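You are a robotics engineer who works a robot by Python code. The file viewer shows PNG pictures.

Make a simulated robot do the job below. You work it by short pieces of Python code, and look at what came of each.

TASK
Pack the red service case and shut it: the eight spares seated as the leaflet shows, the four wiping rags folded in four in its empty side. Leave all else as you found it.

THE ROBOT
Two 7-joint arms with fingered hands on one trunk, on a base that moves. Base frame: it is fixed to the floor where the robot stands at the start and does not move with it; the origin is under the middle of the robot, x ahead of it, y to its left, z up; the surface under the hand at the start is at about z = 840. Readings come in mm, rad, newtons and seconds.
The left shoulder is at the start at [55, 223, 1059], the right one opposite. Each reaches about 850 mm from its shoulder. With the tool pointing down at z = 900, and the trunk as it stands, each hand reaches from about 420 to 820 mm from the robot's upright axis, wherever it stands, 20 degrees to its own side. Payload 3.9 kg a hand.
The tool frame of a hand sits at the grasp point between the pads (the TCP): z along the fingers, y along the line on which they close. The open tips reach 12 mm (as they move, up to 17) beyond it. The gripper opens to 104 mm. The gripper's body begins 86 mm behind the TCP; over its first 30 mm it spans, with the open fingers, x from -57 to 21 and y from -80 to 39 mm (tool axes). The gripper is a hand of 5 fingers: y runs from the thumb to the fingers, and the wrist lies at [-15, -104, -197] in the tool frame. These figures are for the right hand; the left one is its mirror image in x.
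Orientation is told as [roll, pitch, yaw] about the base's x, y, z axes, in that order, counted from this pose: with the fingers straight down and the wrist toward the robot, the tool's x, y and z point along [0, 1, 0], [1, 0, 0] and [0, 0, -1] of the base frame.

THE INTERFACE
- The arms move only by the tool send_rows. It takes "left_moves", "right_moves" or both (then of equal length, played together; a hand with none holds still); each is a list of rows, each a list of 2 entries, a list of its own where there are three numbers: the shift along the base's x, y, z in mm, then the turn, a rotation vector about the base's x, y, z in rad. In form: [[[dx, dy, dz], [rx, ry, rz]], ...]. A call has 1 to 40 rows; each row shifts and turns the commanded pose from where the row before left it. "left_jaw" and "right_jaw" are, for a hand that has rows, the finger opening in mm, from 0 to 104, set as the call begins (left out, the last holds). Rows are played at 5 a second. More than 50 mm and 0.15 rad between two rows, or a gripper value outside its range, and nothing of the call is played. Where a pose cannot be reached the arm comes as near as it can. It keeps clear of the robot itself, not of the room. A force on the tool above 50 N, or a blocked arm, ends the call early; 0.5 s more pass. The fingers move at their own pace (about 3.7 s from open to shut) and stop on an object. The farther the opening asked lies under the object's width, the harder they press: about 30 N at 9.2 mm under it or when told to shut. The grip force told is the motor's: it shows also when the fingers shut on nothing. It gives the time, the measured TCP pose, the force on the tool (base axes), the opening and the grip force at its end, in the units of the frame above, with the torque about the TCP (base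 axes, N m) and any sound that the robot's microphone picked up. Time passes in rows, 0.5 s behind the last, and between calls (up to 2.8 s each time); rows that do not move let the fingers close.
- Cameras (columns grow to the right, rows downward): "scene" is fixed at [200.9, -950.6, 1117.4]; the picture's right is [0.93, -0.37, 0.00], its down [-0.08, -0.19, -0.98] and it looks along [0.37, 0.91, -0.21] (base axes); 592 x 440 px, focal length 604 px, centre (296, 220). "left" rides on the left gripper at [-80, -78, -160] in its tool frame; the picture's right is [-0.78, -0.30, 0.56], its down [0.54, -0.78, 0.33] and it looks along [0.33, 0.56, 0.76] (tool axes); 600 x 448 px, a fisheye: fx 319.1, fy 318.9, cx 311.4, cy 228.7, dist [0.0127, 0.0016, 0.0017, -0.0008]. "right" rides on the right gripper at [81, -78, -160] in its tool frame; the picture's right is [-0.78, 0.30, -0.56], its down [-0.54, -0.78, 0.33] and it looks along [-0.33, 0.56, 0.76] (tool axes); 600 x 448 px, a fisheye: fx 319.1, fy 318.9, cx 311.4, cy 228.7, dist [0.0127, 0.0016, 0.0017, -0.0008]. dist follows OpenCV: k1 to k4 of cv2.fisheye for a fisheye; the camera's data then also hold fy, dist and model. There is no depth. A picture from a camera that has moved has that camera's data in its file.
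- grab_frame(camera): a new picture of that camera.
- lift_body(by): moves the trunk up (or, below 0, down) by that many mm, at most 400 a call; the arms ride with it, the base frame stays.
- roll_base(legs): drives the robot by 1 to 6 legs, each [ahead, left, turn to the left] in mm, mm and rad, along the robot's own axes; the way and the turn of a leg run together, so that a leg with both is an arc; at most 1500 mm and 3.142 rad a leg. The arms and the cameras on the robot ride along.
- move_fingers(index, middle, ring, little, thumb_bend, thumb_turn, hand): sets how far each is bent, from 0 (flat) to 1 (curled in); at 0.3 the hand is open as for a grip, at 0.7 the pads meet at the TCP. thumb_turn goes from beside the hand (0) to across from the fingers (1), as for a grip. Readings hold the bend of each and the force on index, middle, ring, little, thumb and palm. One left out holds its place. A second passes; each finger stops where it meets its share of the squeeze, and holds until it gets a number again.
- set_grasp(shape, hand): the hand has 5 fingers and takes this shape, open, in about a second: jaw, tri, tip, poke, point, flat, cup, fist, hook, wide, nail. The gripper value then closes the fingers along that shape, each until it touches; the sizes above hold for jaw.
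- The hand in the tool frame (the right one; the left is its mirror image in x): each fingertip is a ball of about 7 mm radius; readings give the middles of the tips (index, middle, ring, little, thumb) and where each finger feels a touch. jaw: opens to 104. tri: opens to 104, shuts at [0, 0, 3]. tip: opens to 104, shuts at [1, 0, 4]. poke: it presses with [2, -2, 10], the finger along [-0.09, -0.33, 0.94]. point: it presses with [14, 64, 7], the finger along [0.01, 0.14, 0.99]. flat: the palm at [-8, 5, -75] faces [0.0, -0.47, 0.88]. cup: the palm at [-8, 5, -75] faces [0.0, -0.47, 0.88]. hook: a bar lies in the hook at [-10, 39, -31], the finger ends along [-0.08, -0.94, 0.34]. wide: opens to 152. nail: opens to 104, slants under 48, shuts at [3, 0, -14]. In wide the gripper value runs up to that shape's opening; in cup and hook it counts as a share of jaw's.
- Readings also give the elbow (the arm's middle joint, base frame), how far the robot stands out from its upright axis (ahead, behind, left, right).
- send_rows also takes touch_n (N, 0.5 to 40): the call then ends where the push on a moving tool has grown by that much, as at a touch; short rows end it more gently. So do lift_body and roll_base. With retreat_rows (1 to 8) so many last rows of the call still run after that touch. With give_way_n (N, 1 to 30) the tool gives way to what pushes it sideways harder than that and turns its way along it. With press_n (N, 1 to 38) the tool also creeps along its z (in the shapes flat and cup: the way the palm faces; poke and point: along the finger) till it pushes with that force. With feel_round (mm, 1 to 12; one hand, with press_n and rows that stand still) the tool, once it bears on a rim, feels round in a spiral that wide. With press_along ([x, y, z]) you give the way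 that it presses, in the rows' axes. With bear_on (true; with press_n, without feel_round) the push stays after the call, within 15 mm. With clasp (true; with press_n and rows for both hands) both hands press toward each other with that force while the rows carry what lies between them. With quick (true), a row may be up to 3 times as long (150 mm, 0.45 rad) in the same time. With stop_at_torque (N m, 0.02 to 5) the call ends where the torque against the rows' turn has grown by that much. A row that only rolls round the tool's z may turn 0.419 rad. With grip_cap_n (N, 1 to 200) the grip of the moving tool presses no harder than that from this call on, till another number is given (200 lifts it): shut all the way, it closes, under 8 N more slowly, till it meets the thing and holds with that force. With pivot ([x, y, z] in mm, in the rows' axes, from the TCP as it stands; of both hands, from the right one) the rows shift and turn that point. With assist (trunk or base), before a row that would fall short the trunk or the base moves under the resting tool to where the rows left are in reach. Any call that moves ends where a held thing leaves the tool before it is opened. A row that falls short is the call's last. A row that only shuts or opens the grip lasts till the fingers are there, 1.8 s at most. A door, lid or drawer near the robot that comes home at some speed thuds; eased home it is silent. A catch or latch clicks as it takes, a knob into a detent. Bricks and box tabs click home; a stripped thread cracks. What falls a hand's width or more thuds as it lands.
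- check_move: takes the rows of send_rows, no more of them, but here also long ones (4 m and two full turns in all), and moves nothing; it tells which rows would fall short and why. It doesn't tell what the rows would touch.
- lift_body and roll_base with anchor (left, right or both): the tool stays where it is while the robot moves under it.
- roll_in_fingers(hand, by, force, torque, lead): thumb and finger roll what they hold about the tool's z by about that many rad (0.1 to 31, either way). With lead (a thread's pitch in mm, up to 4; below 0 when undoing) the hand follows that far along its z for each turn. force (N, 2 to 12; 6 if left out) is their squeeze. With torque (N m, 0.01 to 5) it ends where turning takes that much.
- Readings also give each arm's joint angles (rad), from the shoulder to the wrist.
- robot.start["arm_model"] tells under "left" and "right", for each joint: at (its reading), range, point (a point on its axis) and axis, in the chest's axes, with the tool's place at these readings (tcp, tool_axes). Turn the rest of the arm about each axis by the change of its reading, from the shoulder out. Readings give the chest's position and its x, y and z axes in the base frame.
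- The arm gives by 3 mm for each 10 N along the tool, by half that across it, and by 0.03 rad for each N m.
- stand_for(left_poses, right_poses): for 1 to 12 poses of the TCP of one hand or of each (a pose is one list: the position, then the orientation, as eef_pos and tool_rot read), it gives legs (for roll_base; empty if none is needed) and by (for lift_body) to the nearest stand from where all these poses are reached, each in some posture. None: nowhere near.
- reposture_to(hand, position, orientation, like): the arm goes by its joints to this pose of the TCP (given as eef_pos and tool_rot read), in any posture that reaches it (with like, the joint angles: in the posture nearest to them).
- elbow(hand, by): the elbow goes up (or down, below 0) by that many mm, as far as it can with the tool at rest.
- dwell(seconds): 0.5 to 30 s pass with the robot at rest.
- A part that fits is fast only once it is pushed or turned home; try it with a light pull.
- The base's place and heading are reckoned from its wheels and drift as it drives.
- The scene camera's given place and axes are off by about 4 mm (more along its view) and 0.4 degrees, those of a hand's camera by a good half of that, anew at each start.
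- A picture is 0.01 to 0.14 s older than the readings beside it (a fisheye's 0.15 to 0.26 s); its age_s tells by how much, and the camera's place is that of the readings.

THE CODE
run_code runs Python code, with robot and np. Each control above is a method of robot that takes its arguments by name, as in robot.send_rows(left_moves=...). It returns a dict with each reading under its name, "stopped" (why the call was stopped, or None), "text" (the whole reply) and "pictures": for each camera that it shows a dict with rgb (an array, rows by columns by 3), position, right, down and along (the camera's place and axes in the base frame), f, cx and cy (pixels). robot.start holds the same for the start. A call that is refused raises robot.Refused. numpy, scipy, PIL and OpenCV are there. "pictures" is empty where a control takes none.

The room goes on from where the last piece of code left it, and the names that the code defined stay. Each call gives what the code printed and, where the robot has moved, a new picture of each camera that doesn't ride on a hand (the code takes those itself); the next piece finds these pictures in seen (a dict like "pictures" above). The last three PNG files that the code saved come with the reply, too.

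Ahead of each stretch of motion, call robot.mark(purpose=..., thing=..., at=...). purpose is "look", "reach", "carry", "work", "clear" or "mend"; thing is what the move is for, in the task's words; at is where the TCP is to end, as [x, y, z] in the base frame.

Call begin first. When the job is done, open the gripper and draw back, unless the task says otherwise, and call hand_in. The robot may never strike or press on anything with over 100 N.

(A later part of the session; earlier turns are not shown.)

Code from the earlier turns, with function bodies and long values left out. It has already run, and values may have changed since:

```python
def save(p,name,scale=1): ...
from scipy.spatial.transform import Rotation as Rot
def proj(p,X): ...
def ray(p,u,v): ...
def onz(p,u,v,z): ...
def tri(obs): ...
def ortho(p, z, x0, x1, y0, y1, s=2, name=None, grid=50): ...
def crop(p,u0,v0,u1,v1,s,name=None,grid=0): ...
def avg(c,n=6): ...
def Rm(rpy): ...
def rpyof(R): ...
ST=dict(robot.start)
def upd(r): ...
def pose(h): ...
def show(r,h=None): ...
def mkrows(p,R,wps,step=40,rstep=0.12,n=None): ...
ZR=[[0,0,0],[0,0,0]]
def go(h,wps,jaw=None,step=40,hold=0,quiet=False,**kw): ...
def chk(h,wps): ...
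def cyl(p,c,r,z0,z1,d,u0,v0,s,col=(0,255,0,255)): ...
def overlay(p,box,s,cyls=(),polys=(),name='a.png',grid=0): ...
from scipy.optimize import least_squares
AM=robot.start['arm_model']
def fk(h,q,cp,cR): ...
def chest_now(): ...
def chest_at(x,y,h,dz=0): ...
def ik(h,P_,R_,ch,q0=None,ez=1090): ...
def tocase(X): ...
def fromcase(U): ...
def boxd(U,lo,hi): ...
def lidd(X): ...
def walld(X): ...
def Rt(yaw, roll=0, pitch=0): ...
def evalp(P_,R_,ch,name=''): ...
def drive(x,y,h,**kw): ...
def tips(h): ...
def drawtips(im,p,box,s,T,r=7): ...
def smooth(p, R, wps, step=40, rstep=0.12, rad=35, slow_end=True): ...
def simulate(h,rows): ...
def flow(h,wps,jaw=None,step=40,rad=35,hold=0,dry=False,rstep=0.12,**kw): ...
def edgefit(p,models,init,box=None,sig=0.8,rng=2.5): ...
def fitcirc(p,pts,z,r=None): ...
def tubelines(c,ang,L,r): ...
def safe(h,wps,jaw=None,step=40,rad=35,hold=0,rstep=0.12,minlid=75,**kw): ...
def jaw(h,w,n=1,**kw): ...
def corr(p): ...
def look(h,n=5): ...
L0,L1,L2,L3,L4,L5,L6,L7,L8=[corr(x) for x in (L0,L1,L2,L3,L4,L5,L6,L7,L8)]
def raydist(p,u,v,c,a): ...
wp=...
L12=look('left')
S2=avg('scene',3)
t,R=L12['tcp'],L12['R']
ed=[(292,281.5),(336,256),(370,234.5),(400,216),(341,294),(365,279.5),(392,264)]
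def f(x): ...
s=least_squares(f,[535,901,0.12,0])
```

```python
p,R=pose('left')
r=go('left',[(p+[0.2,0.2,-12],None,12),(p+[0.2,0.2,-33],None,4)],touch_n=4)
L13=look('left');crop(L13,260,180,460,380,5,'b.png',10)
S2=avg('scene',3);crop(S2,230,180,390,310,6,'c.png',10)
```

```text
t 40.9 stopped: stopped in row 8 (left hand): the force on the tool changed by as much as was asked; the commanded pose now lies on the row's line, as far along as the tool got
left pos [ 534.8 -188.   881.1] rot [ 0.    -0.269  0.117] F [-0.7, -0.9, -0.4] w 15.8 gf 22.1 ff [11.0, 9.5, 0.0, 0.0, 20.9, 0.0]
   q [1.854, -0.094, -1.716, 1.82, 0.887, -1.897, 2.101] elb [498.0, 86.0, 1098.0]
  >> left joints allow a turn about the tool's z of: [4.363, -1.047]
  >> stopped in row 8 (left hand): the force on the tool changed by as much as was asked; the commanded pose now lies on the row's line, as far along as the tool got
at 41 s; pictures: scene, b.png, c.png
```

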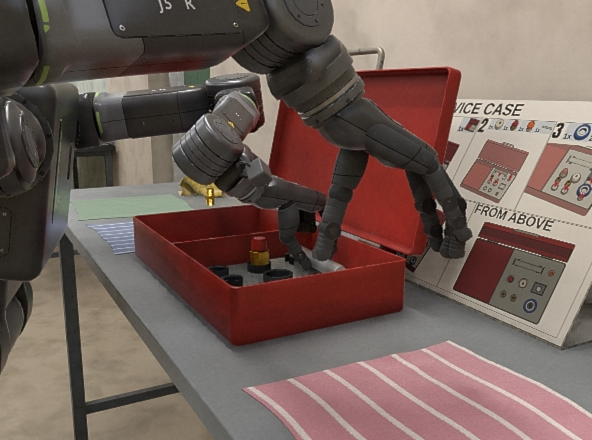

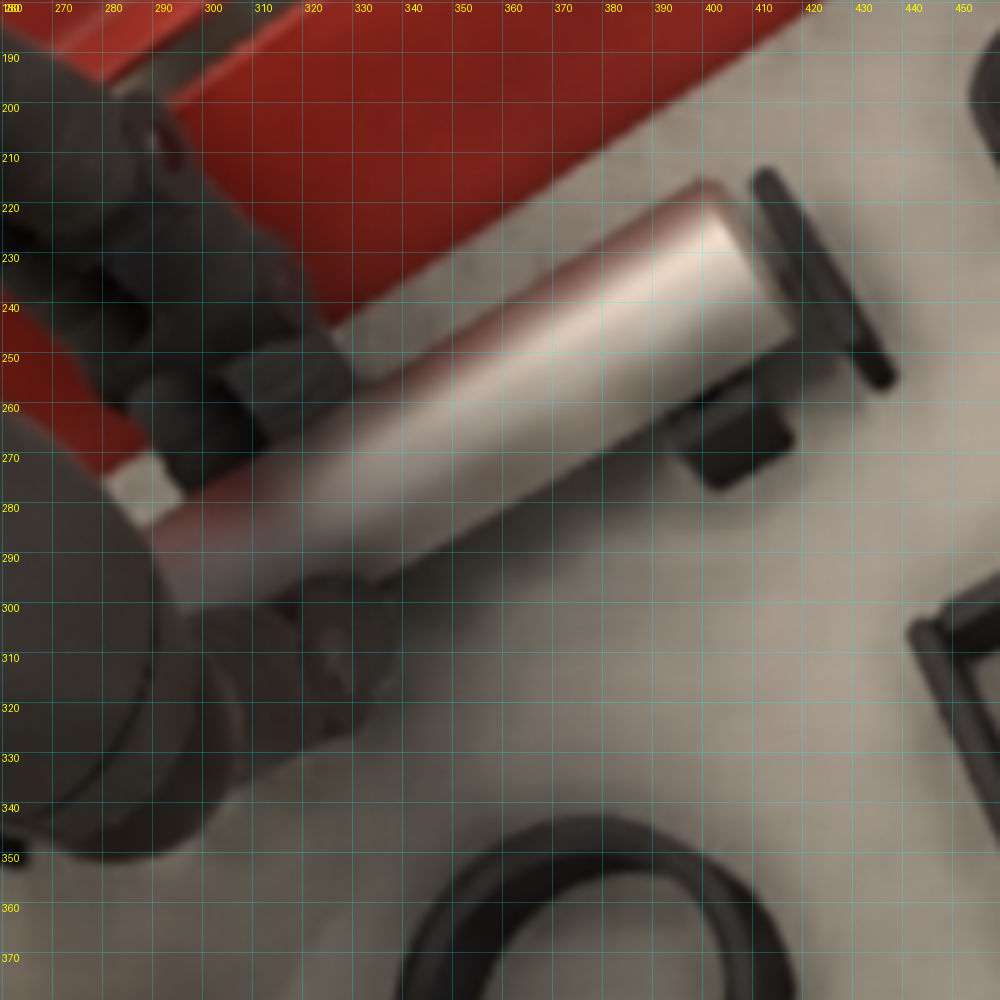

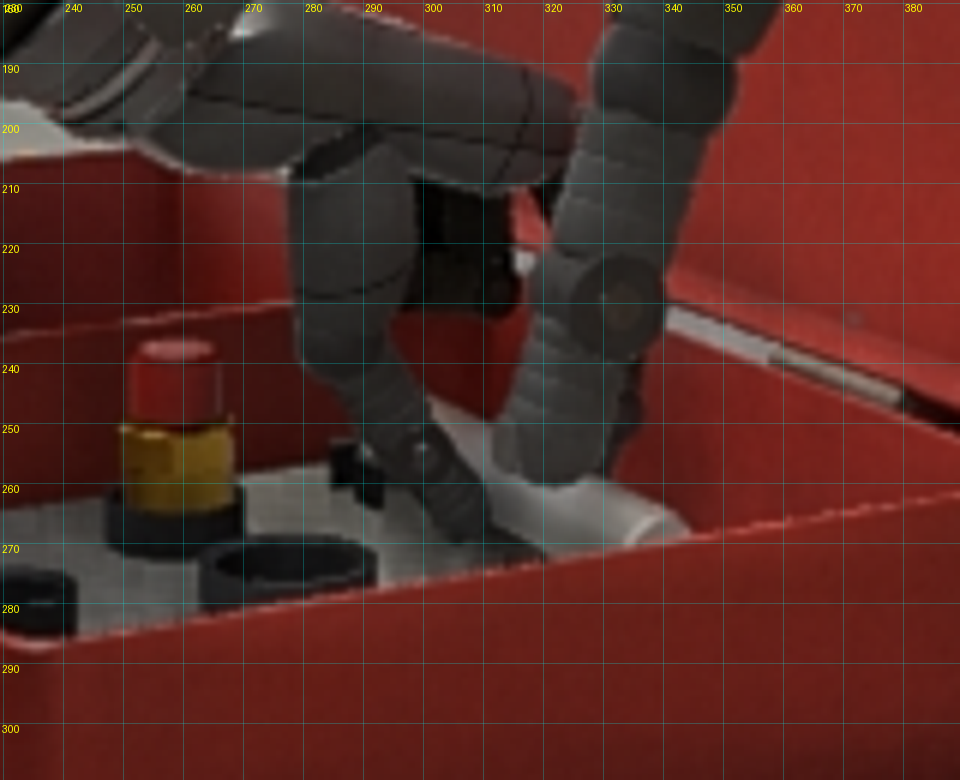

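```python
print(ST['left_ft_torque'])
robot.mark(purpose='work',thing='metal tube spare',at=[535,-188,876])
r=upd(robot.send_rows(left_moves=[ZR]*5,press_n=5,press_along=[0,0,-1]));show(r,'left');print(r['text'])
L13=look('left');crop(L13,260,180,460,380,5,'b.png',10)
```

```text
[0.08, -0.02, 0.09]
t 42.1 stopped: None
left pos [ 534.7 -187.8  878.1] rot [-0.003 -0.269  0.119] F [-1.3, -0.3, 5.3] w 16.0 gf 22.0 ff [11.2, 9.8, 0.0, 0.0, 26.3, 0.0]
   q [1.847, -0.094, -1.719, 1.82, 0.88, -1.895, 2.105] elb [498.0, 86.0, 1095.0]
  >> left joints allow a turn about the tool's z of: [4.538, -1.047]
time: 42.1
left_eef_pos: [534.7, -187.8, 878.1]
left_tool_rot: [-0.003, -0.269, 0.119]
left_ft_force: [-1.3, -0.3, 5.3]
left_mean force: [-1.36, -0.88, 1.72]
left_ft_torque: [0.03, 0.12, 0.05]
left_gripper_width: 16.0
left_gripper_force: 22.0
left_shape: tri
left_bend: [0.65, 0.65, 1.0, 1.0, 0.63, 1.0]
left_finger forces: [11.2, 9.8, 0.0, 0.0, 26.3, 0.0]
left_fingertips: [[-7.3, 13.4, 3.0], [7.7, 15.3, 2.7], [24.8, -4.6, -65.2], [36.8, -4.6, -71.1], [-0.3, -15.3, 2.4]]
left_touch: [[-7.4, 10.1, 3.0], [8.3, 10.3, 3.2], -, -, [-0.1, -12.6, 3.7]]
left_joint angles: [1.847, -0.094, -1.719, 1.82, 0.88, -1.895, 2.105]
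left_elbow: [498.0, 86.0, 1095.0]
right_eef_pos: [473.4, -482.9, 976.2]
right_tool_rot: [0.002, 0.002, -0.147]
right_ft_force: [-0.2, -0.3, -0.2]
right_mean force: [-0.16, -0.28, -0.17]
right_ft_torque: [0.04, -0.03, 0.02]
right_gripper_width: 103.8
right_gripper_force: 0.1
right_shape: jaw
right_bend: [0.3, 0.3, 0.3, 0.3, 0.3, 0.97]
right_finger forces: [0.0, 0.0, 0.0, 0.0, 0.1, 0.0]
right_fingertips: [[6.3, 57.9, 2.9], [-11.7, 58.3, 4.3], [-28.5, 58.4, 0.4], [-43.2, 56.7, -19.2], [0.0, -58.6, 1.8]]
right_joint angles: [0.326, 1.813, 0.073, 2.093, 1.559, -1.11, 0.592]
right_elbow: [82.0, -574.0, 1142.0]
left joints allow a turn about the tool's z of: [4.538, -1.047]
trunk travel left (down, up): [-184.0, 208.0]
robot x, y, heading: [103.4, -27.9, -0.146]
stands out: [510.0, 420.0, 280.0, 620.0]
chest position: [115.7, -34.6, 1065.1]
chest axes: [[0.9773, -0.1436, -0.1558], [0.1458, 0.9893, 0.0025], [0.1538, -0.0252, 0.9878]]
at 42 s; pictures: scene, b.png
```

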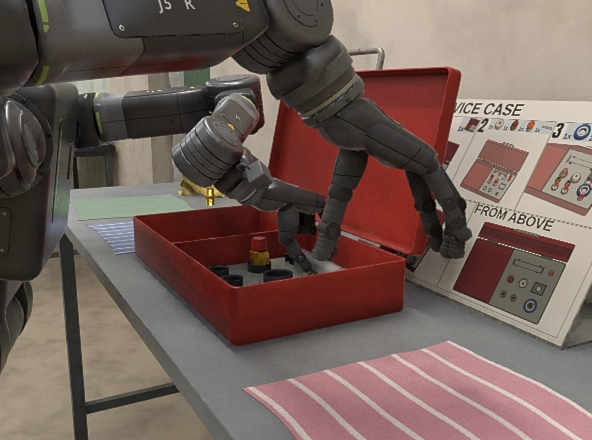

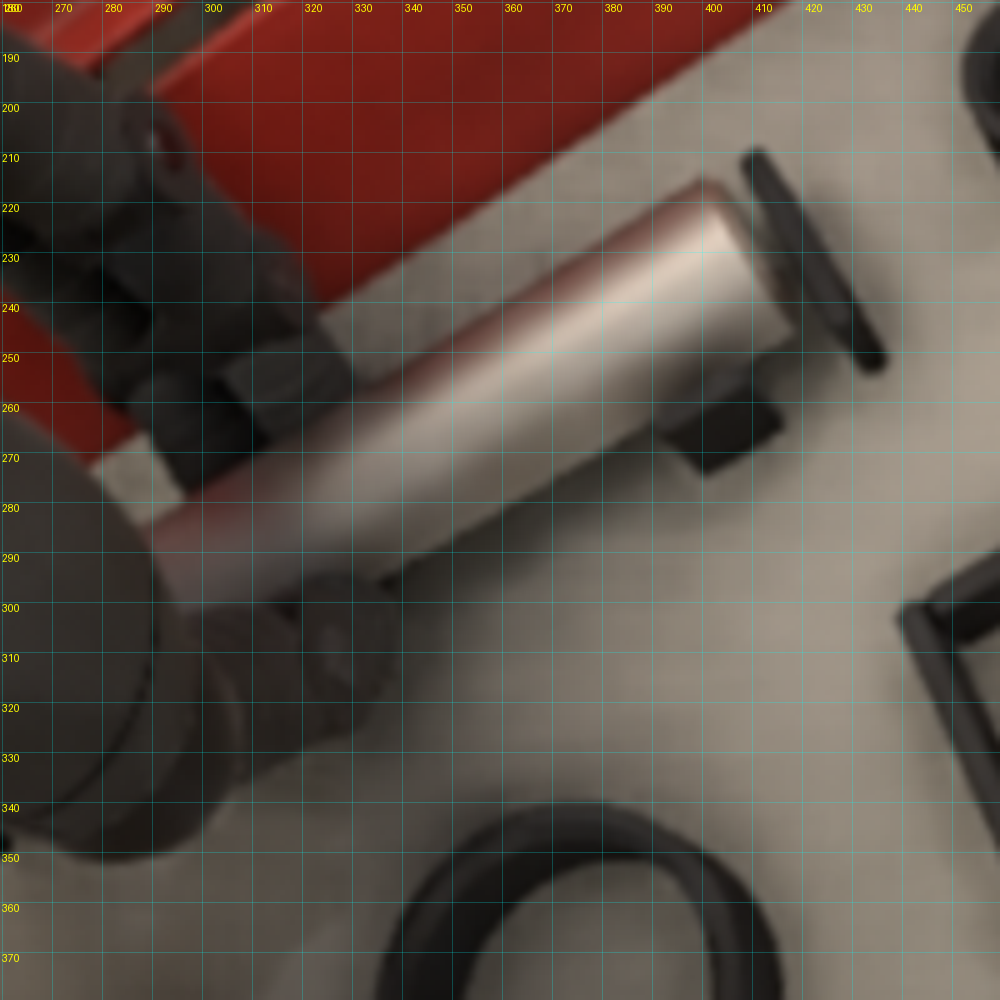

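```python
def cmdpose(h):
    t=robot.check_move(**{h+'_moves':[ZR]})['text'];import re,ast
    a=np.array(ast.literal_eval(re.search(r'\[\[.*\]\]',t).group(0)));return (a-tips(h)).mean(0)
robot.mark(purpose='clear',thing='metal tube spare',at=[525,-185,935])
r=upd(robot.send_rows(left_moves=[[[0,0,2.5],[0,0,0]],ZR,ZR,ZR],left_jaw=28));show(r,'left')
look('left',1);p,R=pose('left')
r=safe('left',[(p+[-3,0,25],None),(p+[-12,3,62],None)],step=18)
L14=look('left');crop(L14,260,180,480,400,4.5,'b.png',10)
print(cmdpose('left'))
for st in [(120,100,-0.52),(128,60,-0.42),(115,130,-0.55)]:
    print(st)
    for n,P_,R_ in [('orange',[794,-14,871],Rt(-1.25,0.08,-0.2)),('white',[632,21,860],Rt(-1.85,-0.4)),('white',[632,21,860],Rt(-1.7,-0.5,-0.15)),('white',[632,21,860],Rt(-1.9,-0.35,-0.15))]: evalp(np.array(P_,float),R_,chest_at(*st),n)
```

```text
t 43.4 stopped: None
left pos [ 535.3 -187.1  879.7] rot [-0.002 -0.269  0.117] F [0.6, 0.0, 3.5] w 28.0 gf 0.0 ff [0.1, 0.1, 0.1, 0.0, 2.8, 0.0]
   q [1.85, -0.091, -1.716, 1.822, 0.88, -1.897, 2.101] elb [499.0, 87.0, 1096.0]
  >> left joints allow a turn about the tool's z of: [4.363, -1.047]
t 44.8 stopped: None
left pos [ 523.  -184.6  940.7] rot [-0.002 -0.269  0.115] F [-0.3, -0.3, 0.0] w 28.8 gf 0.0 ff [0.1, 0.0, 0.0, 0.0, 0.0, 0.0]
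   q [1.998, -0.084, -1.632, 1.848, 1.035, -1.923, 2.086] elb [490.0, 91.0, 1146.0]
  >> left joints allow a turn about the tool's z of: [4.189, -1.047]
[-0.84753736 -0.13361717 -0.38828305]
(120, 100, -0.52)
orange     err   0.0 fore  113 up  247 cam   60 flange  132 fing  153 wall   73/   8 q [ 1.88  0.91 -1.86  1.48  1.81 -0.58 -0.27] [ 588.  374. 1087.]
white      err   0.0 fore  102 up  230 cam   28 flange   97 fing   19 wall   98/ 179 q [ 1.87  0.84 -1.87  1.45  2.44 -1.21 -0.82] [ 595.  353. 1086.]
white      err   0.0 fore  128 up  248 cam   43 flange  109 fing   31 wall   86/ 166 q [ 1.89  0.91 -1.98  1.46  2.67 -1.1  -0.91] [ 588.  375. 1085.]
white      err   0.0 fore  116 up  242 cam   39 flange  101 fing   17 wall   92/ 182 q [ 1.88  0.89 -1.92  1.46  2.58 -1.15 -1.04] [ 591.  367. 1085.]
(128, 60, -0.42)
orange     err   0.0 fore  108 up  239 cam   60 flange  132 fing  153 wall   73/   8 q [ 1.87  0.86 -1.84  1.47  1.89 -0.59 -0.38] [ 573.  364. 1087.]
white      err   0.0 fore   98 up  222 cam   28 flange   97 fing   19 wall   98/ 179 q [ 1.86  0.8  -1.86  1.44  2.44 -1.25 -0.87] [ 581.  344. 1086.]
white      err   0.0 fore  124 up  239 cam   43 flange  109 fing   31 wall   86/ 166 q [ 1.88  0.86 -1.97  1.44  2.68 -1.14 -0.95] [ 573.  364. 1085.]
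white      err   0.0 fore  111 up  233 cam   39 flange  101 fing   17 wall   92/ 182 q [ 1.87  0.84 -1.91  1.45  2.58 -1.2  -1.08] [ 576.  357. 1085.]
(115, 130, -0.55)
orange     err   0.0 fore  115 up  254 cam   60 flange  132 fing  153 wall   73/   8 q [ 1.88  0.87 -1.85  1.44  1.78 -0.57 -0.23] [ 595.  378. 1087.]
white      err   0.0 fore  104 up  236 cam   28 flange   97 fing   19 wall   98/ 179 q [ 1.86  0.8  -1.87  1.4   2.45 -1.2  -0.81] [ 600.  356. 1086.]
white      err   0.0 fore  131 up  255 cam   43 flange  109 fing   31 wall   86/ 166 q [ 1.88  0.88 -1.97  1.42  2.68 -1.07 -0.9 ] [ 594.  379. 1085.]
white      err   0.0 fore  118 up  248 cam   39 flange  101 fing   17 wall   92/ 182 q [ 1.87  0.85 -1.92  1.42  2.59 -1.14 -1.02] [ 597.  371. 1085.]
at 45 s; pictures: scene, b.png
```

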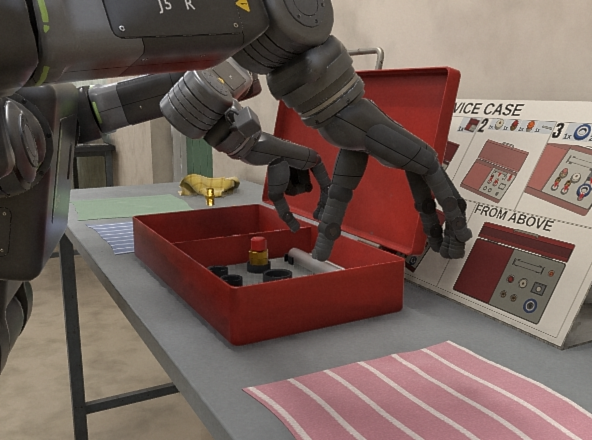

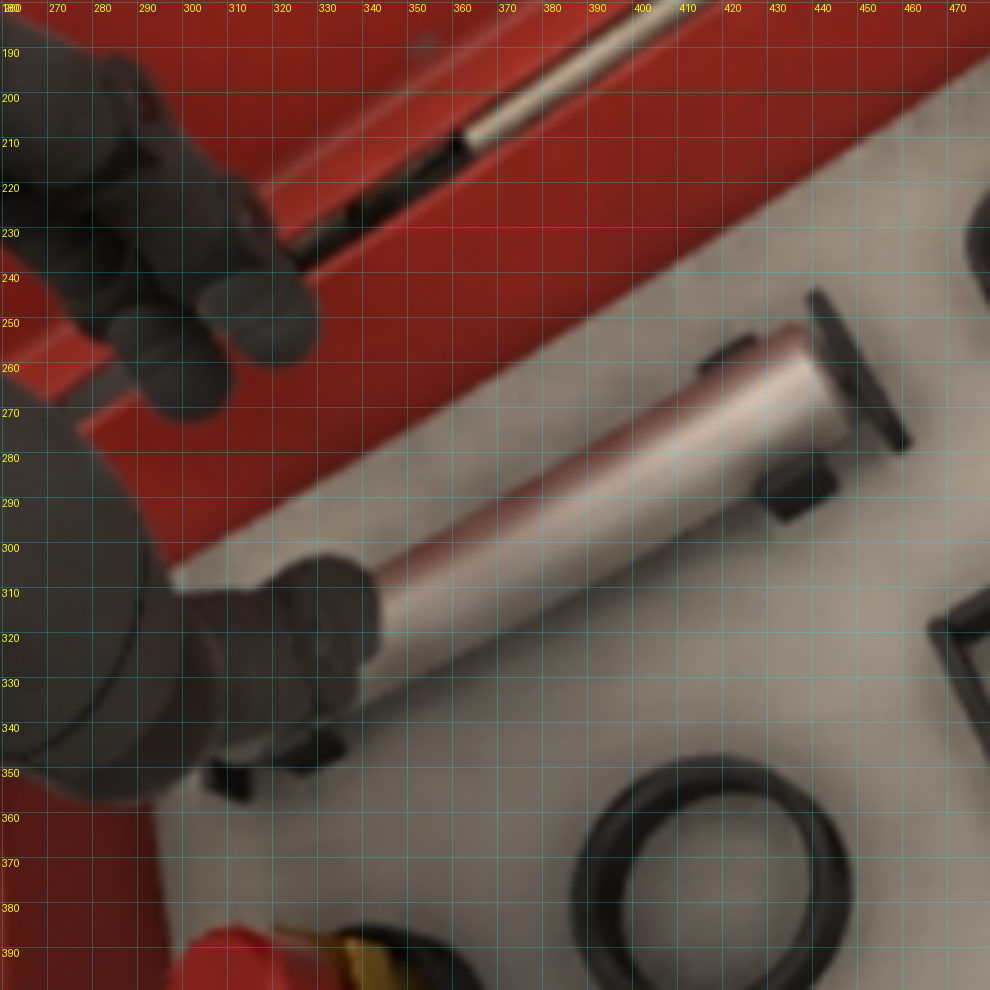

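```python
def evalp(P_,R_,ch,name='',ez=1090):
    q,e,pts=ik('left',np.array(P_,float),R_,ch,ez=ez)
    fore=np.linspace(pts[3],pts[5],12);up=np.linspace(pts[1],pts[3],12)
    cam=P_+R_@[-80,-78,-160]
    fl=np.array([P_+R_@v for v in ([15,-104,-197],[15,-70,-150],[15,-45,-115])])
    kn=np.array([P_+R_@v for v in ([-18,55,-35],[-21,35,-85],[-15,40,0],[50,35,-45],[57,10,-80])])
    print(f'{name:10s} err {e:5.1f} fore {lidd(fore).min():4.0f} up {lidd(up).min():4.0f} cam {lidd(cam):4.0f} flange {lidd(fl).min():4.0f} fing {lidd(kn).min():4.0f} wall {min(walld(fore).min(),walld(fl).min()):4.0f}/{walld(kn).min():4.0f} q',q.round(2),pts[3].round())
for st in [(103,-28,-0.146),(120,20,-0.3),(110,50,-0.35)]:
    print(st)
    for ez in (1090,1200):
      for n,P_,R_ in [('orange',[794,-14,871],Rt(-1.3,0.08,-0.25)),('white',[632,21,860],Rt(-1.75,-0.5,-0.15)),('s orange',[547,-291,893],Rt(-0.6,0.08,-0.25)),('s white',[470,-210,882],Rt(-0.9,-0.5,-0.15))]: evalp(np.array(P_,float),R_,chest_at(*st),n,ez)
```

```text
(103, -28, -0.146)
orange     err   0.0 fore   85 up  200 cam   65 flange  139 fing  155 wall   71/  17 q [ 1.83  0.53 -1.87  1.05  2.48 -0.73 -1.06] [ 500.  291. 1083.]
white      err   0.0 fore   83 up  182 cam   48 flange  111 fing   27 wall   81/ 139 q [ 1.84  0.47 -2.03  0.98  2.81 -1.48 -1.21] [ 506.  273. 1083.]
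s orange   err   0.0 fore   98 up   98 cam  224 flange  124 fing   19 wall  344/ 297 q [ 1.83 -0.11 -1.66  1.66  0.76 -1.36  1.44] [ 502.   84. 1090.]
s white    err   0.0 fore   95 up  163 cam  200 flange  107 fing   49 wall  315/ 334 q [ 1.84  0.41 -1.79  2.04  1.03 -0.55  1.35] [ 510.  252. 1090.]
orange     err   0.1 fore   79 up  193 cam   65 flange  139 fing  155 wall   71/  17 q [ 1.95  0.49 -2.14  1.05  2.81 -0.67 -1.23] [ 500.  279. 1114.]
white      err   0.1 fore   83 up  182 cam   48 flange  111 fing   27 wall   82/ 139 q [ 1.84  0.47 -2.03  0.98  2.81 -1.48 -1.21] [ 506.  273. 1084.]
s orange   err   0.0 fore  167 up  167 cam  224 flange  124 fing   19 wall  389/ 297 q [ 2.21 -0.21 -2.    1.66  1.01 -1.03  1.73] [ 460.   59. 1199.]
s white    err   0.0 fore  123 up  164 cam  200 flange  107 fing   49 wall  343/ 334 q [ 2.21  0.26 -2.18  2.04  0.54 -0.24  2.11] [ 487.  210. 1197.]
(120, 20, -0.3)
orange     err   0.0 fore  106 up  231 cam   65 flange  139 fing  155 wall   71/  17 q [ 1.85  0.75 -1.85  1.33  2.22 -0.6  -0.77] [ 542.  342. 1084.]
white      err   0.0 fore  110 up  218 cam   48 flange  111 fing   27 wall   81/ 139 q [ 1.86  0.7  -1.97  1.27  2.72 -1.3  -1.07] [ 547.  328. 1085.]
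s orange   err   0.0 fore   69 up   69 cam  224 flange  124 fing   19 wall  314/ 297 q [ 1.83 -0.09 -1.67  1.63  0.76 -1.44  1.51] [ 533.   74. 1090.]
s white    err   0.0 fore   64 up  130 cam  200 flange  107 fing   49 wall  262/ 334 q [ 1.84  0.43 -1.79  2.09  0.84 -0.67  1.61] [ 565.  240. 1090.]
orange     err   0.0 fore   97 up  214 cam   65 flange  139 fing  155 wall   71/  17 q [ 2.09  0.65 -2.3   1.33  2.81 -0.47 -1.13] [ 540.  318. 1143.]
white      err   0.1 fore  107 up  213 cam   48 flange  111 fing   27 wall   82/ 139 q [ 1.92  0.68 -2.09  1.27  2.81 -1.28 -1.12] [ 547.  323. 1099.]
s orange   err   0.0 fore  142 up  142 cam  224 flange  124 fing   19 wall  362/ 297 q [ 2.21 -0.2  -2.02  1.63  1.06 -1.11  1.78] [ 488.   54. 1199.]
s white    err   0.0 fore   94 up  126 cam  200 flange  107 fing   49 wall  295/ 334 q [ 2.21  0.28 -2.17  2.09  0.49 -0.4   2.24] [ 536.  202. 1198.]
(110, 50, -0.35)
orange     err   0.0 fore  109 up  236 cam   65 flange  139 fing  155 wall   71/  17 q [ 1.85  0.74 -1.86  1.3   2.2  -0.59 -0.73] [ 548.  348. 1085.]
white      err   0.0 fore  113 up  223 cam   48 flange  111 fing   27 wall   81/ 139 q [ 1.85  0.69 -1.97  1.24  2.74 -1.28 -1.05] [ 553.  334. 1085.]
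s orange   err   0.0 fore   78 up   78 cam  224 flange  124 fing   19 wall  325/ 297 q [ 1.83 -0.11 -1.68  1.52  0.77 -1.41  1.49] [ 522.   78. 1090.]
s white    err   0.0 fore   64 up  130 cam  200 flange  107 fing   49 wall  262/ 334 q [ 1.84  0.41 -1.79  2.02  0.85 -0.67  1.61] [ 566.  240. 1090.]
orange     err   0.0 fore  100 up  217 cam   65 flange  139 fing  155 wall   71/  17 q [ 2.09  0.64 -2.31  1.3   2.81 -0.45 -1.1 ] [ 545.  324. 1143.]
white      err   0.1 fore  110 up  219 cam   48 flange  111 fing   27 wall   82/ 139 q [ 1.91  0.68 -2.07  1.24  2.81 -1.26 -1.1 ] [ 553.  329. 1097.]
s orange   err   0.0 fore  155 up  155 cam  224 flange  124 fing   19 wall  376/ 297 q [ 2.22 -0.23 -2.07  1.52  1.11 -1.06  1.75] [ 473.   57. 1199.]
s white    err   0.0 fore   95 up  127 cam  200 flange  107 fing   49 wall  298/ 334 q [ 2.21  0.25 -2.18  2.02  0.53 -0.39  2.24] [ 534.  203. 1198.]
at 45 s; pictures: none, as the robot has not moved
```

```python
HP=np.array([[-18,55,-35],[18,58,-35],[-21,35,-85],[-15,40,0],[15,40,0],[50,35,-45],[57,10,-80],[-12,-60,-55],[0,-40,0],[50,-30,-110],[-22,-30,-110]])
def simulate(h,rows,verbose=False):
    p,R=pose(h);q=np.array(ST[h+'_joint angles']);ch=chest_now();lo,hi=np.array(AM[h]['range']).T;out=[];m=np.array([1 if h=='left' else -1,1,1])
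    for d,rv in rows:
        p=p+d;R=Rot.from_rotvec(rv).as_matrix()@R;q0=q.copy()
        def f(q):
            a,B,_=fk(h,q,*ch);return np.r_[a-p,200*Rot.from_matrix(B@R.T).as_rotvec(),1.0*(q-q0)]
        q=least_squares(f,np.clip(q0,lo+.03,hi-.03),bounds=(lo+.02,hi-.02)).x
        pts=fk(h,q,*ch)[2];arm=np.r_[np.linspace(pts[1],pts[3],8),np.linspace(pts[3],pts[5],10),np.linspace(pts[5],p+R@(m*[15,-45,-115]),4)]
        cam=p+R@(m*[-80,-78,-160]);hp=p+(HP*m)@R.T
        out.append((lidd(arm).min(),lidd(cam),lidd(hp).min(),walld(arm).min(),min(walld(hp).min(),walld(cam)-25)))
        if verbose: print(p.round(),np.round(out[-1]),pts[3].round(),q.round(2))
    print('sim min: arm-lid %.0f cam-lid %.0f hand-lid %.0f arm-wall %.0f hand-wall %.0f; end elbow'%tuple(np.min(out,0)),pts[3].round(),q.round(2))
Ro=Rt(-1.28,0.08,-0.25)
wp=[([500,-60,970],Rt(-0.2,0,-0.1)),([497,80,990],Rt(-0.45)),([560,215,985],Rt(-0.6)),([715,225,955],Rt(-1.0,0.05,-0.15)),([772,110,925],Ro),([788,-5,903],Ro)]
p,R=pose('left');rows=smooth(p,R,wp,40,0.12,40);simulate('left',rows,True);print(robot.check_move(left_moves=rows)['text'][:400])
print(tri([(L4,369.3,49.7),(L3,395,47)]),onz(L4,369.3,49.7,874),onz(L4,369.3,49.7,876))
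overlay(L4,(340,30,420,90),12,[(791.5,-15,7,840,863),(791.5,-15,9,863,875)],name='a.png')
```

```text
[ 516. -147.  950.] [114. 225.  39. 341. 307.] [ 499.  138. 1151.] [ 2.01  0.07 -1.59  2.01  1.06 -1.88  2.01]
[ 509. -109.  958.] [131. 230.  40. 332. 306.] [ 501.  190. 1152.] [ 2.01  0.23 -1.54  2.15  1.11 -1.82  1.92]
[503. -71. 967.] [155. 232.  40. 331. 305.] [ 496.  245. 1150.] [ 2.01  0.4  -1.48  2.26  1.16 -1.75  1.79]
[500. -32. 974.] [156. 232.  39. 338. 303.] [ 481.  299. 1144.] [ 2.01  0.56 -1.43  2.34  1.22 -1.69  1.64]
[499.   7. 980.] [149. 229.  36. 355. 298.] [ 458.  350. 1134.] [ 2.01  0.74 -1.38  2.4   1.29 -1.62  1.47]
[498.  46. 985.] [141. 226.  32. 381. 294.] [ 426.  397. 1122.] [ 2.    0.92 -1.33  2.42  1.38 -1.55  1.28]
[502.  84. 988.] [130. 216.  24. 373. 285.] [ 390.  435. 1108.] [ 1.98  1.08 -1.3   2.41  1.46 -1.48  1.05]
[516. 120. 989.] [122. 200.   8. 354. 268.] [ 355.  462. 1095.] [ 1.95  1.22 -1.29  2.37  1.51 -1.42  0.84]
[532. 156. 987.] [124. 183.  12. 332. 247.] [ 324.  479. 1085.] [ 1.93  1.33 -1.29  2.3   1.56 -1.36  0.63]
[550. 190. 986.] [138. 174.  32. 309. 225.] [ 302.  489. 1078.] [ 1.9   1.41 -1.3   2.21  1.61 -1.31  0.42]
[576. 212. 982.] [146. 164.  50. 279. 196.] [ 298.  490. 1075.] [ 1.87  1.42 -1.31  2.1   1.65 -1.26  0.23]
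[612. 218. 975.] [149. 150.  63. 242. 160.] [ 311.  485. 1073.] [ 1.82  1.38 -1.33  1.96  1.7  -1.18  0.01]
[651. 221. 967.] [152. 140.  77. 202. 122.] [ 332.  476. 1070.] [ 1.78  1.32 -1.33  1.8   1.77 -1.12 -0.21]
[689. 222. 960.] [164. 140.  99. 162.  86.] [ 357.  463. 1066.] [ 1.73  1.23 -1.32  1.62  1.86 -1.1  -0.44]
[718. 209. 952.] [168. 136. 112. 132.  60.] [ 383.  445. 1060.] [ 1.69  1.14 -1.3   1.48  1.93 -1.09 -0.61]
[738. 179. 943.] [160. 117. 115. 112.  45.] [ 407.  425. 1054.] [ 1.66  1.04 -1.29  1.38  1.97 -1.08 -0.71]
[755. 145. 934.] [154.  97. 116.  96.  34.] [ 431.  401. 1047.] [ 1.64  0.93 -1.28  1.29  2.   -1.08 -0.81]
[769. 109. 925.] [154.  81. 119.  82.  26.] [ 452.  374. 1040.] [ 1.61  0.83 -1.26  1.19  2.03 -1.08 -0.92]
[777.  72. 918.] [138.  56. 122.  79.  23.] [ 467.  351. 1038.] [ 1.62  0.75 -1.28  1.16  2.   -1.04 -0.88]
[783.  33. 910.] [111.  48. 125.  78.  22.] [ 479.  328. 1036.] [ 1.62  0.67 -1.3   1.14  1.97 -0.99 -0.84]
[788.  -5. 903.] [ 87.  51. 127.  77.  21.] [ 491.  302. 1035.] [ 1.62  0.58 -1.33  1.09  1.94 -0.95 -0.8 ]
sim min: arm-lid 87 cam-lid 48 hand-lid 8 arm-wall 77 hand-wall 21; end elbow [ 491.  302. 1035.] [ 1.62  0.58 -1.33  1.09  1.94 -0.95 -0.8 ]
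every row is in reach
left fingertips at the last pose, as now bent (base frame): [[785.0, -28.0, 904.0], [801.0, -23.0, 905.0], [801.0, 21.0, 956.0], [810.0, 27.0, 963.0], [780.0, 14.0, 894.0]]
(array([780.7,  -5.9, 877. ]), [[0.0, 0.3], [-0.0, -0.2]]) [784.25771461  -9.42624074 874.        ] [782.10165059  -7.36031257 876.        ]
at 45 s; pictures: scene, a.png
```

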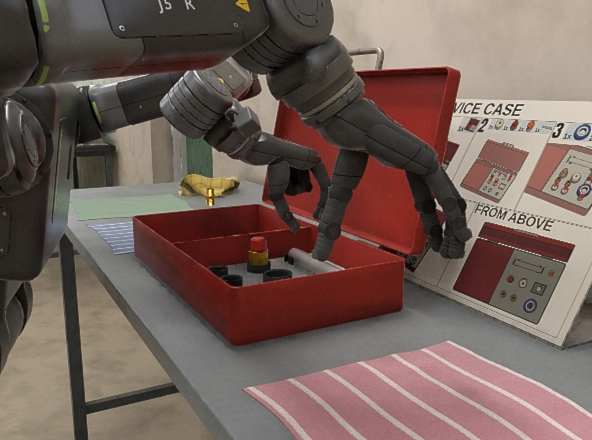

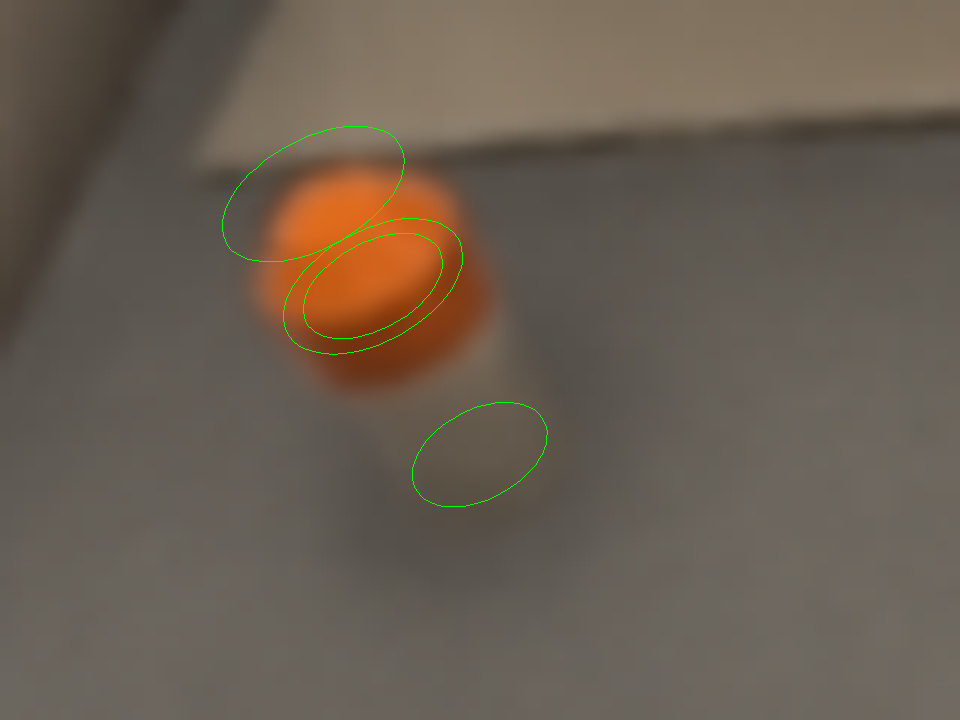

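```python
Ro=Rt(-1.28,0.04,-0.25)
wp=[([495,-60,975],Rt(-0.2,0,-0.1)),([487,80,1000],Rt(-0.45)),([492,165,1000],Rt(-0.55)),([570,230,985],Rt(-0.65)),([715,225,955],Rt(-1.0,0.02,-0.15)),([773,110,925],Ro),([786,-9,902],Ro)]
flow('left',wp,dry=True)
robot.mark(purpose='reach',thing='orange spare',at=[787,-12,868])
r=safe('left',wp,jaw=42,step=38)
L15=look('left');save(L15,'a.png',2);crop(L15,270,220,420,370,6,'b.png',10)
```

```text
sim min: arm-lid 87 cam-lid 52 hand-lid 36 arm-wall 74 hand-wall 21; end elbow [ 494.  295. 1033.] [ 1.61  0.55 -1.3   1.05  1.96 -0.99 -0.81]
22 every row is in reach
t 49.8 stopped: None
left pos [785.9  -9.5 901.8] rot [ 0.033 -0.251 -1.278] F [-0.4, -0.5, 0.4] w 40.8 gf 0.0 ff [0.1, 0.0, 0.0, 0.0, 0.0, 0.0]
   q [1.67, 0.572, -1.419, 1.065, 2.059, -0.942, -0.827] elb [493.0, 300.0, 1046.0]
  >> left joints allow a turn about the tool's z of: [0.524, -2.967]
at 50 s; pictures: scene, a.png, b.png
```

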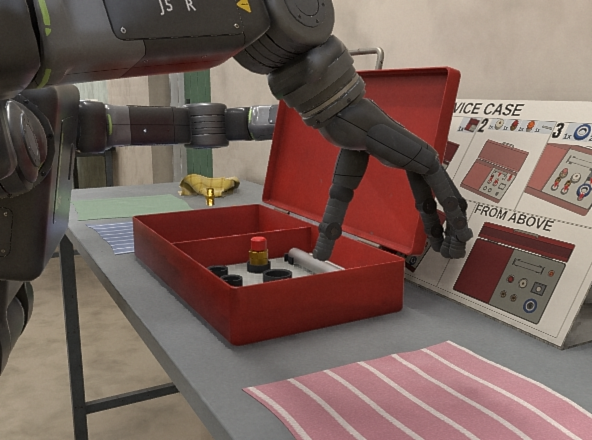

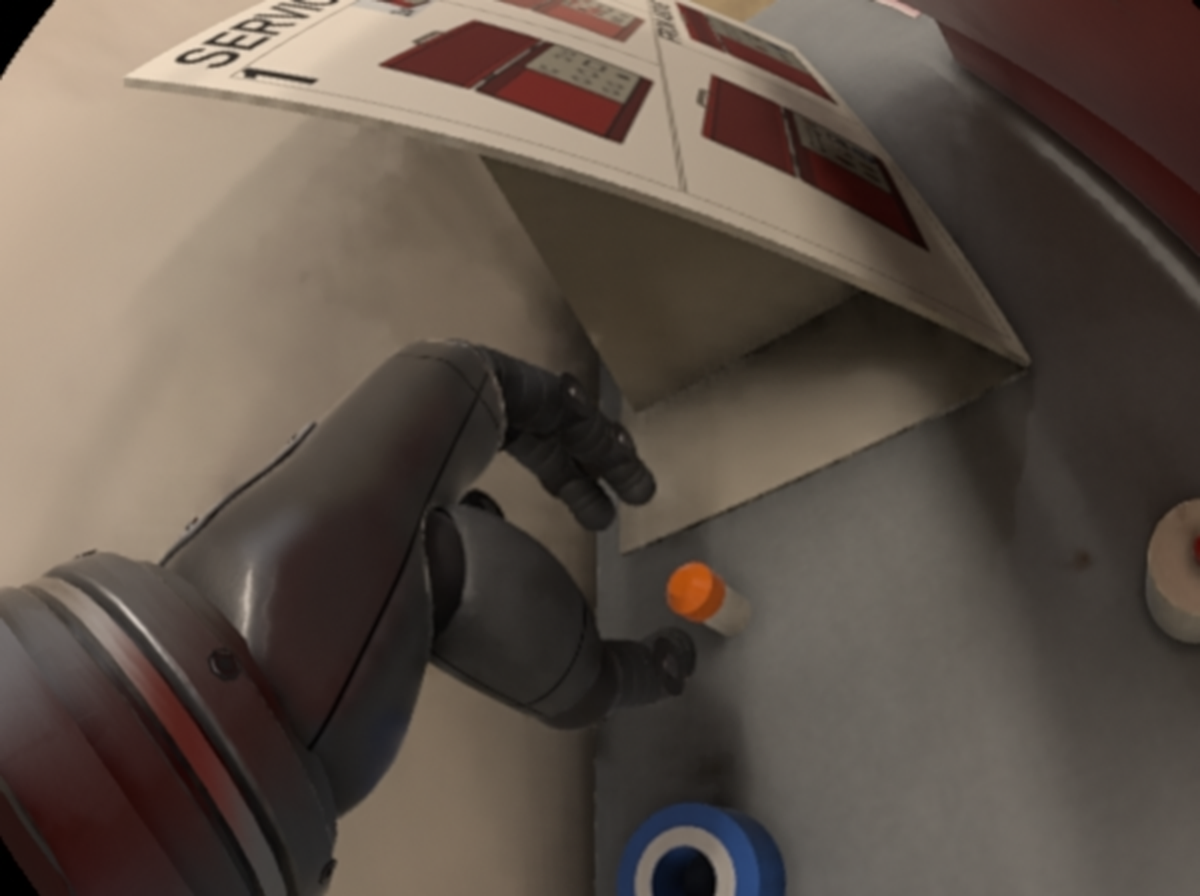

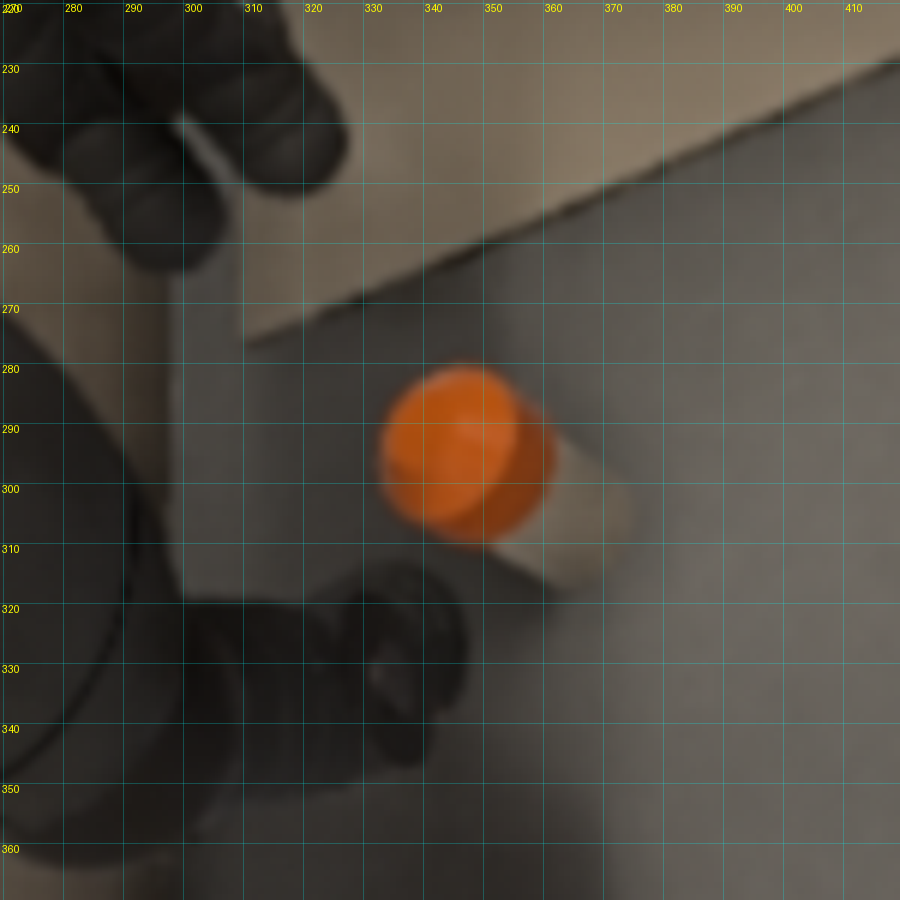

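```python
print(tri([(L15,344.3,293.8),(L4,369.3,49.7),(L3,395,47)]))
print('bottom',fitcirc(L15,[(370,297),(374,302),(375,307),(372,313),(366,317.5),(361,317)],840))
for z in (868,870,872,874): print(z,fitcirc(L15,[(347,280),(354,285),(355.7,291),(351,301),(341,307),(334,301),(333,294),(338,284)],z),fitcirc(L15,[(358,286),(362,294),(359,304),(350,311),(343,308.5)],z-9))
overlay(L15,(270,220,420,370),6,[(786.3,-11.5,8.2,840,862),(786.3,-11.5,9.6,862,871)],name='a.png')
crop(L15,300,0,480,140,6,'b.png')
```

```text
(array([791.4, -17.6, 866. ]), [[-1.0, 0.9], [1.1, 0.1], [-0.2, -0.3]])
bottom (array([789. , -16.6,   8.4]), np.float64(0.4))
868 (array([789.6, -17.6,   9.8]), np.float64(0.5)) (array([789.8, -17.5,   9.8]), np.float64(0.4))
870 (array([788.1, -16.5,   9.7]), np.float64(0.5)) (array([788.4, -16.4,   9.7]), np.float64(0.4))
872 (array([786.7, -15.4,   9.6]), np.float64(0.5)) (array([787.1, -15.3,   9.6]), np.float64(0.4))
874 (array([785.3, -14.2,   9.4]), np.float64(0.5)) (array([785.7, -14.3,   9.5]), np.float64(0.4))
at 50 s; pictures: a.png, b.png
```

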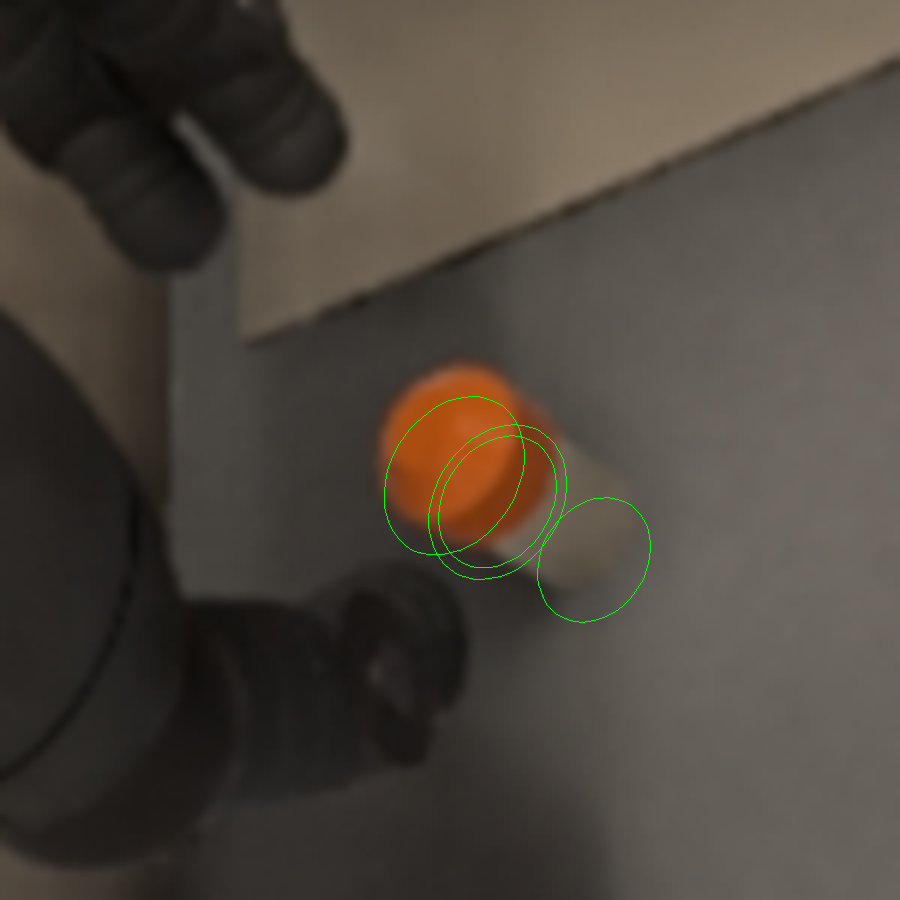

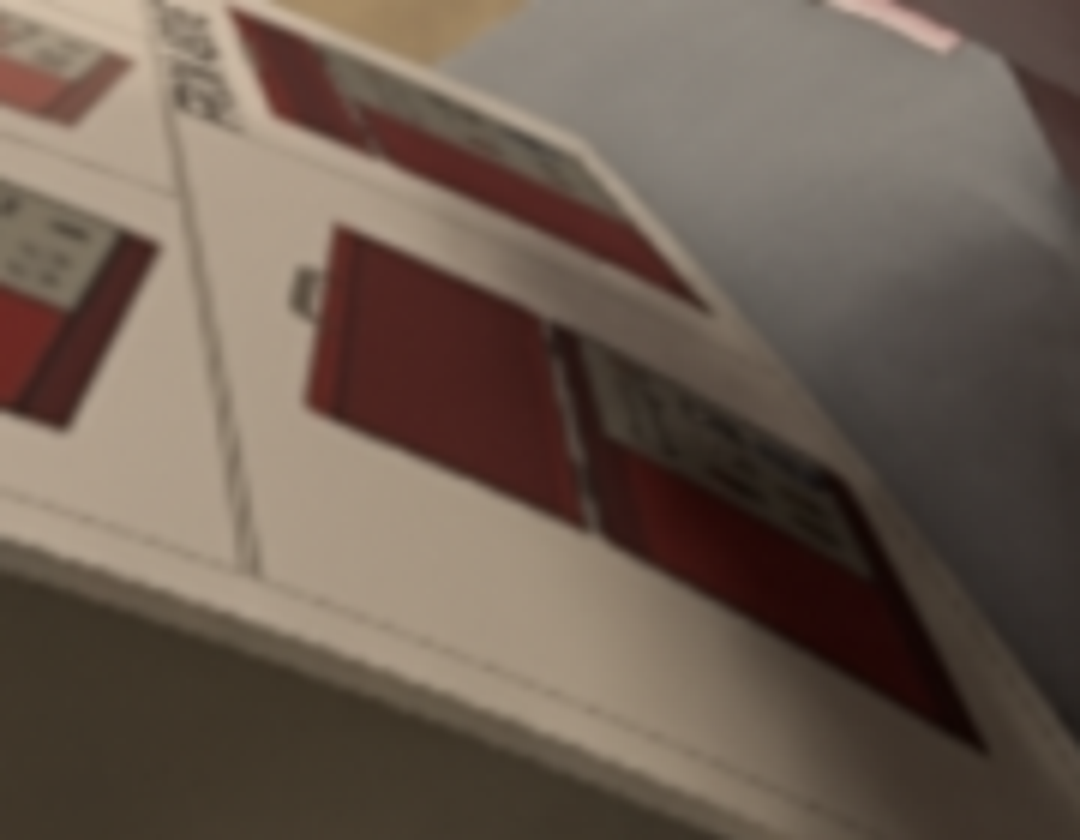

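```python
Ro=Rt(-1.32,0.0,-0.17)
tg=np.array([789,-17,863.7])-Ro@[0,-0.5,3.5];print(tg)
flow('left',[(tg+[0,0,15],Ro),(tg,None)],step=12,dry=True)
for yw in (0.12,-0.1,-0.3): evalp(np.array([546.5,-291.5,889]),Rt(yw,0,-0.17),chest_now(),'s orange %.2f'%yw,1130)
```

```text
[788.9753448  -16.90376219 867.23413786]
sim min: arm-lid 77 cam-lid 62 hand-lid 136 arm-wall 64 hand-wall 15; end elbow [ 505.  266. 1037.] [ 1.65  0.46 -1.44  0.89  2.07 -1.03 -0.91]
3 every row is in reach
s orange 0.12 err   2.9 fore  136 up  136 cam  190 flange  138 fing   14 wall  389/ 297 q [ 1.77 -0.35 -1.58  1.33  0.83 -1.82  1.84] [ 466.    9. 1070.]
s orange -0.10 err   0.0 fore  146 up  146 cam  201 flange  133 fing   19 wall  384/ 302 q [ 1.97 -0.29 -1.77  1.44  1.04 -1.52  1.84] [ 468.   28. 1130.]
s orange -0.30 err   0.0 fore  130 up  130 cam  209 flange  126 fing   19 wall  368/ 300 q [ 1.97 -0.2  -1.76  1.54  0.98 -1.39  1.72] [ 481.   53. 1129.]
at 50 s; pictures: scene
```

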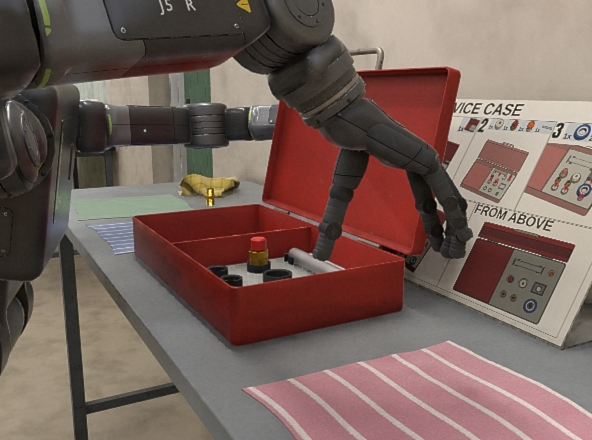

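```python
r=go('left',[(tg+[0,0,15],Ro,12),(tg,None,8)],jaw=36,touch_n=4)
jaw('left',4,grip_cap_n=8)
L16=look('left');overlay(L16,(270,220,420,370),6,[(789,-17,8.3,840,860),(789,-17,9.7,860,869)],name='a.png',grid=10)
```

```text
t 51.7 stopped: None
left pos [789.5 -16.  867.1] rot [-0.002 -0.171 -1.321] F [-0.1, -0.2, 0.4] w 33.8 gf 0.0 ff [0.0, 0.1, 0.1, 0.0, 0.1, 0.1]
   q [1.655, 0.468, -1.454, 0.897, 2.091, -1.028, -0.923] elb [504.0, 268.0, 1039.0]
  >> left joints allow a turn about the tool's z of: [0.349, -2.793]
t 53.5 stopped: None
left pos [789.4 -16.1 867.2] rot [-0.002 -0.171 -1.323] F [-0.4, -0.2, 0.2] w 11.2 gf 5.2 ff [3.8, 1.9, 0.1, 0.0, 5.9, 0.0]
   q [1.655, 0.468, -1.454, 0.897, 2.089, -1.03, -0.923] elb [504.0, 268.0, 1040.0]
  >> left joints allow a turn about the tool's z of: [0.349, -2.793]
[[-8.5, 15.1, 3.1], [9.0, 11.9, 4.0], [24.8, -6.4, -60.2], [36.5, -6.4, -65.9], [-0.6, -13.0, 2.6]]
at 53 s; pictures: scene, a.png
```

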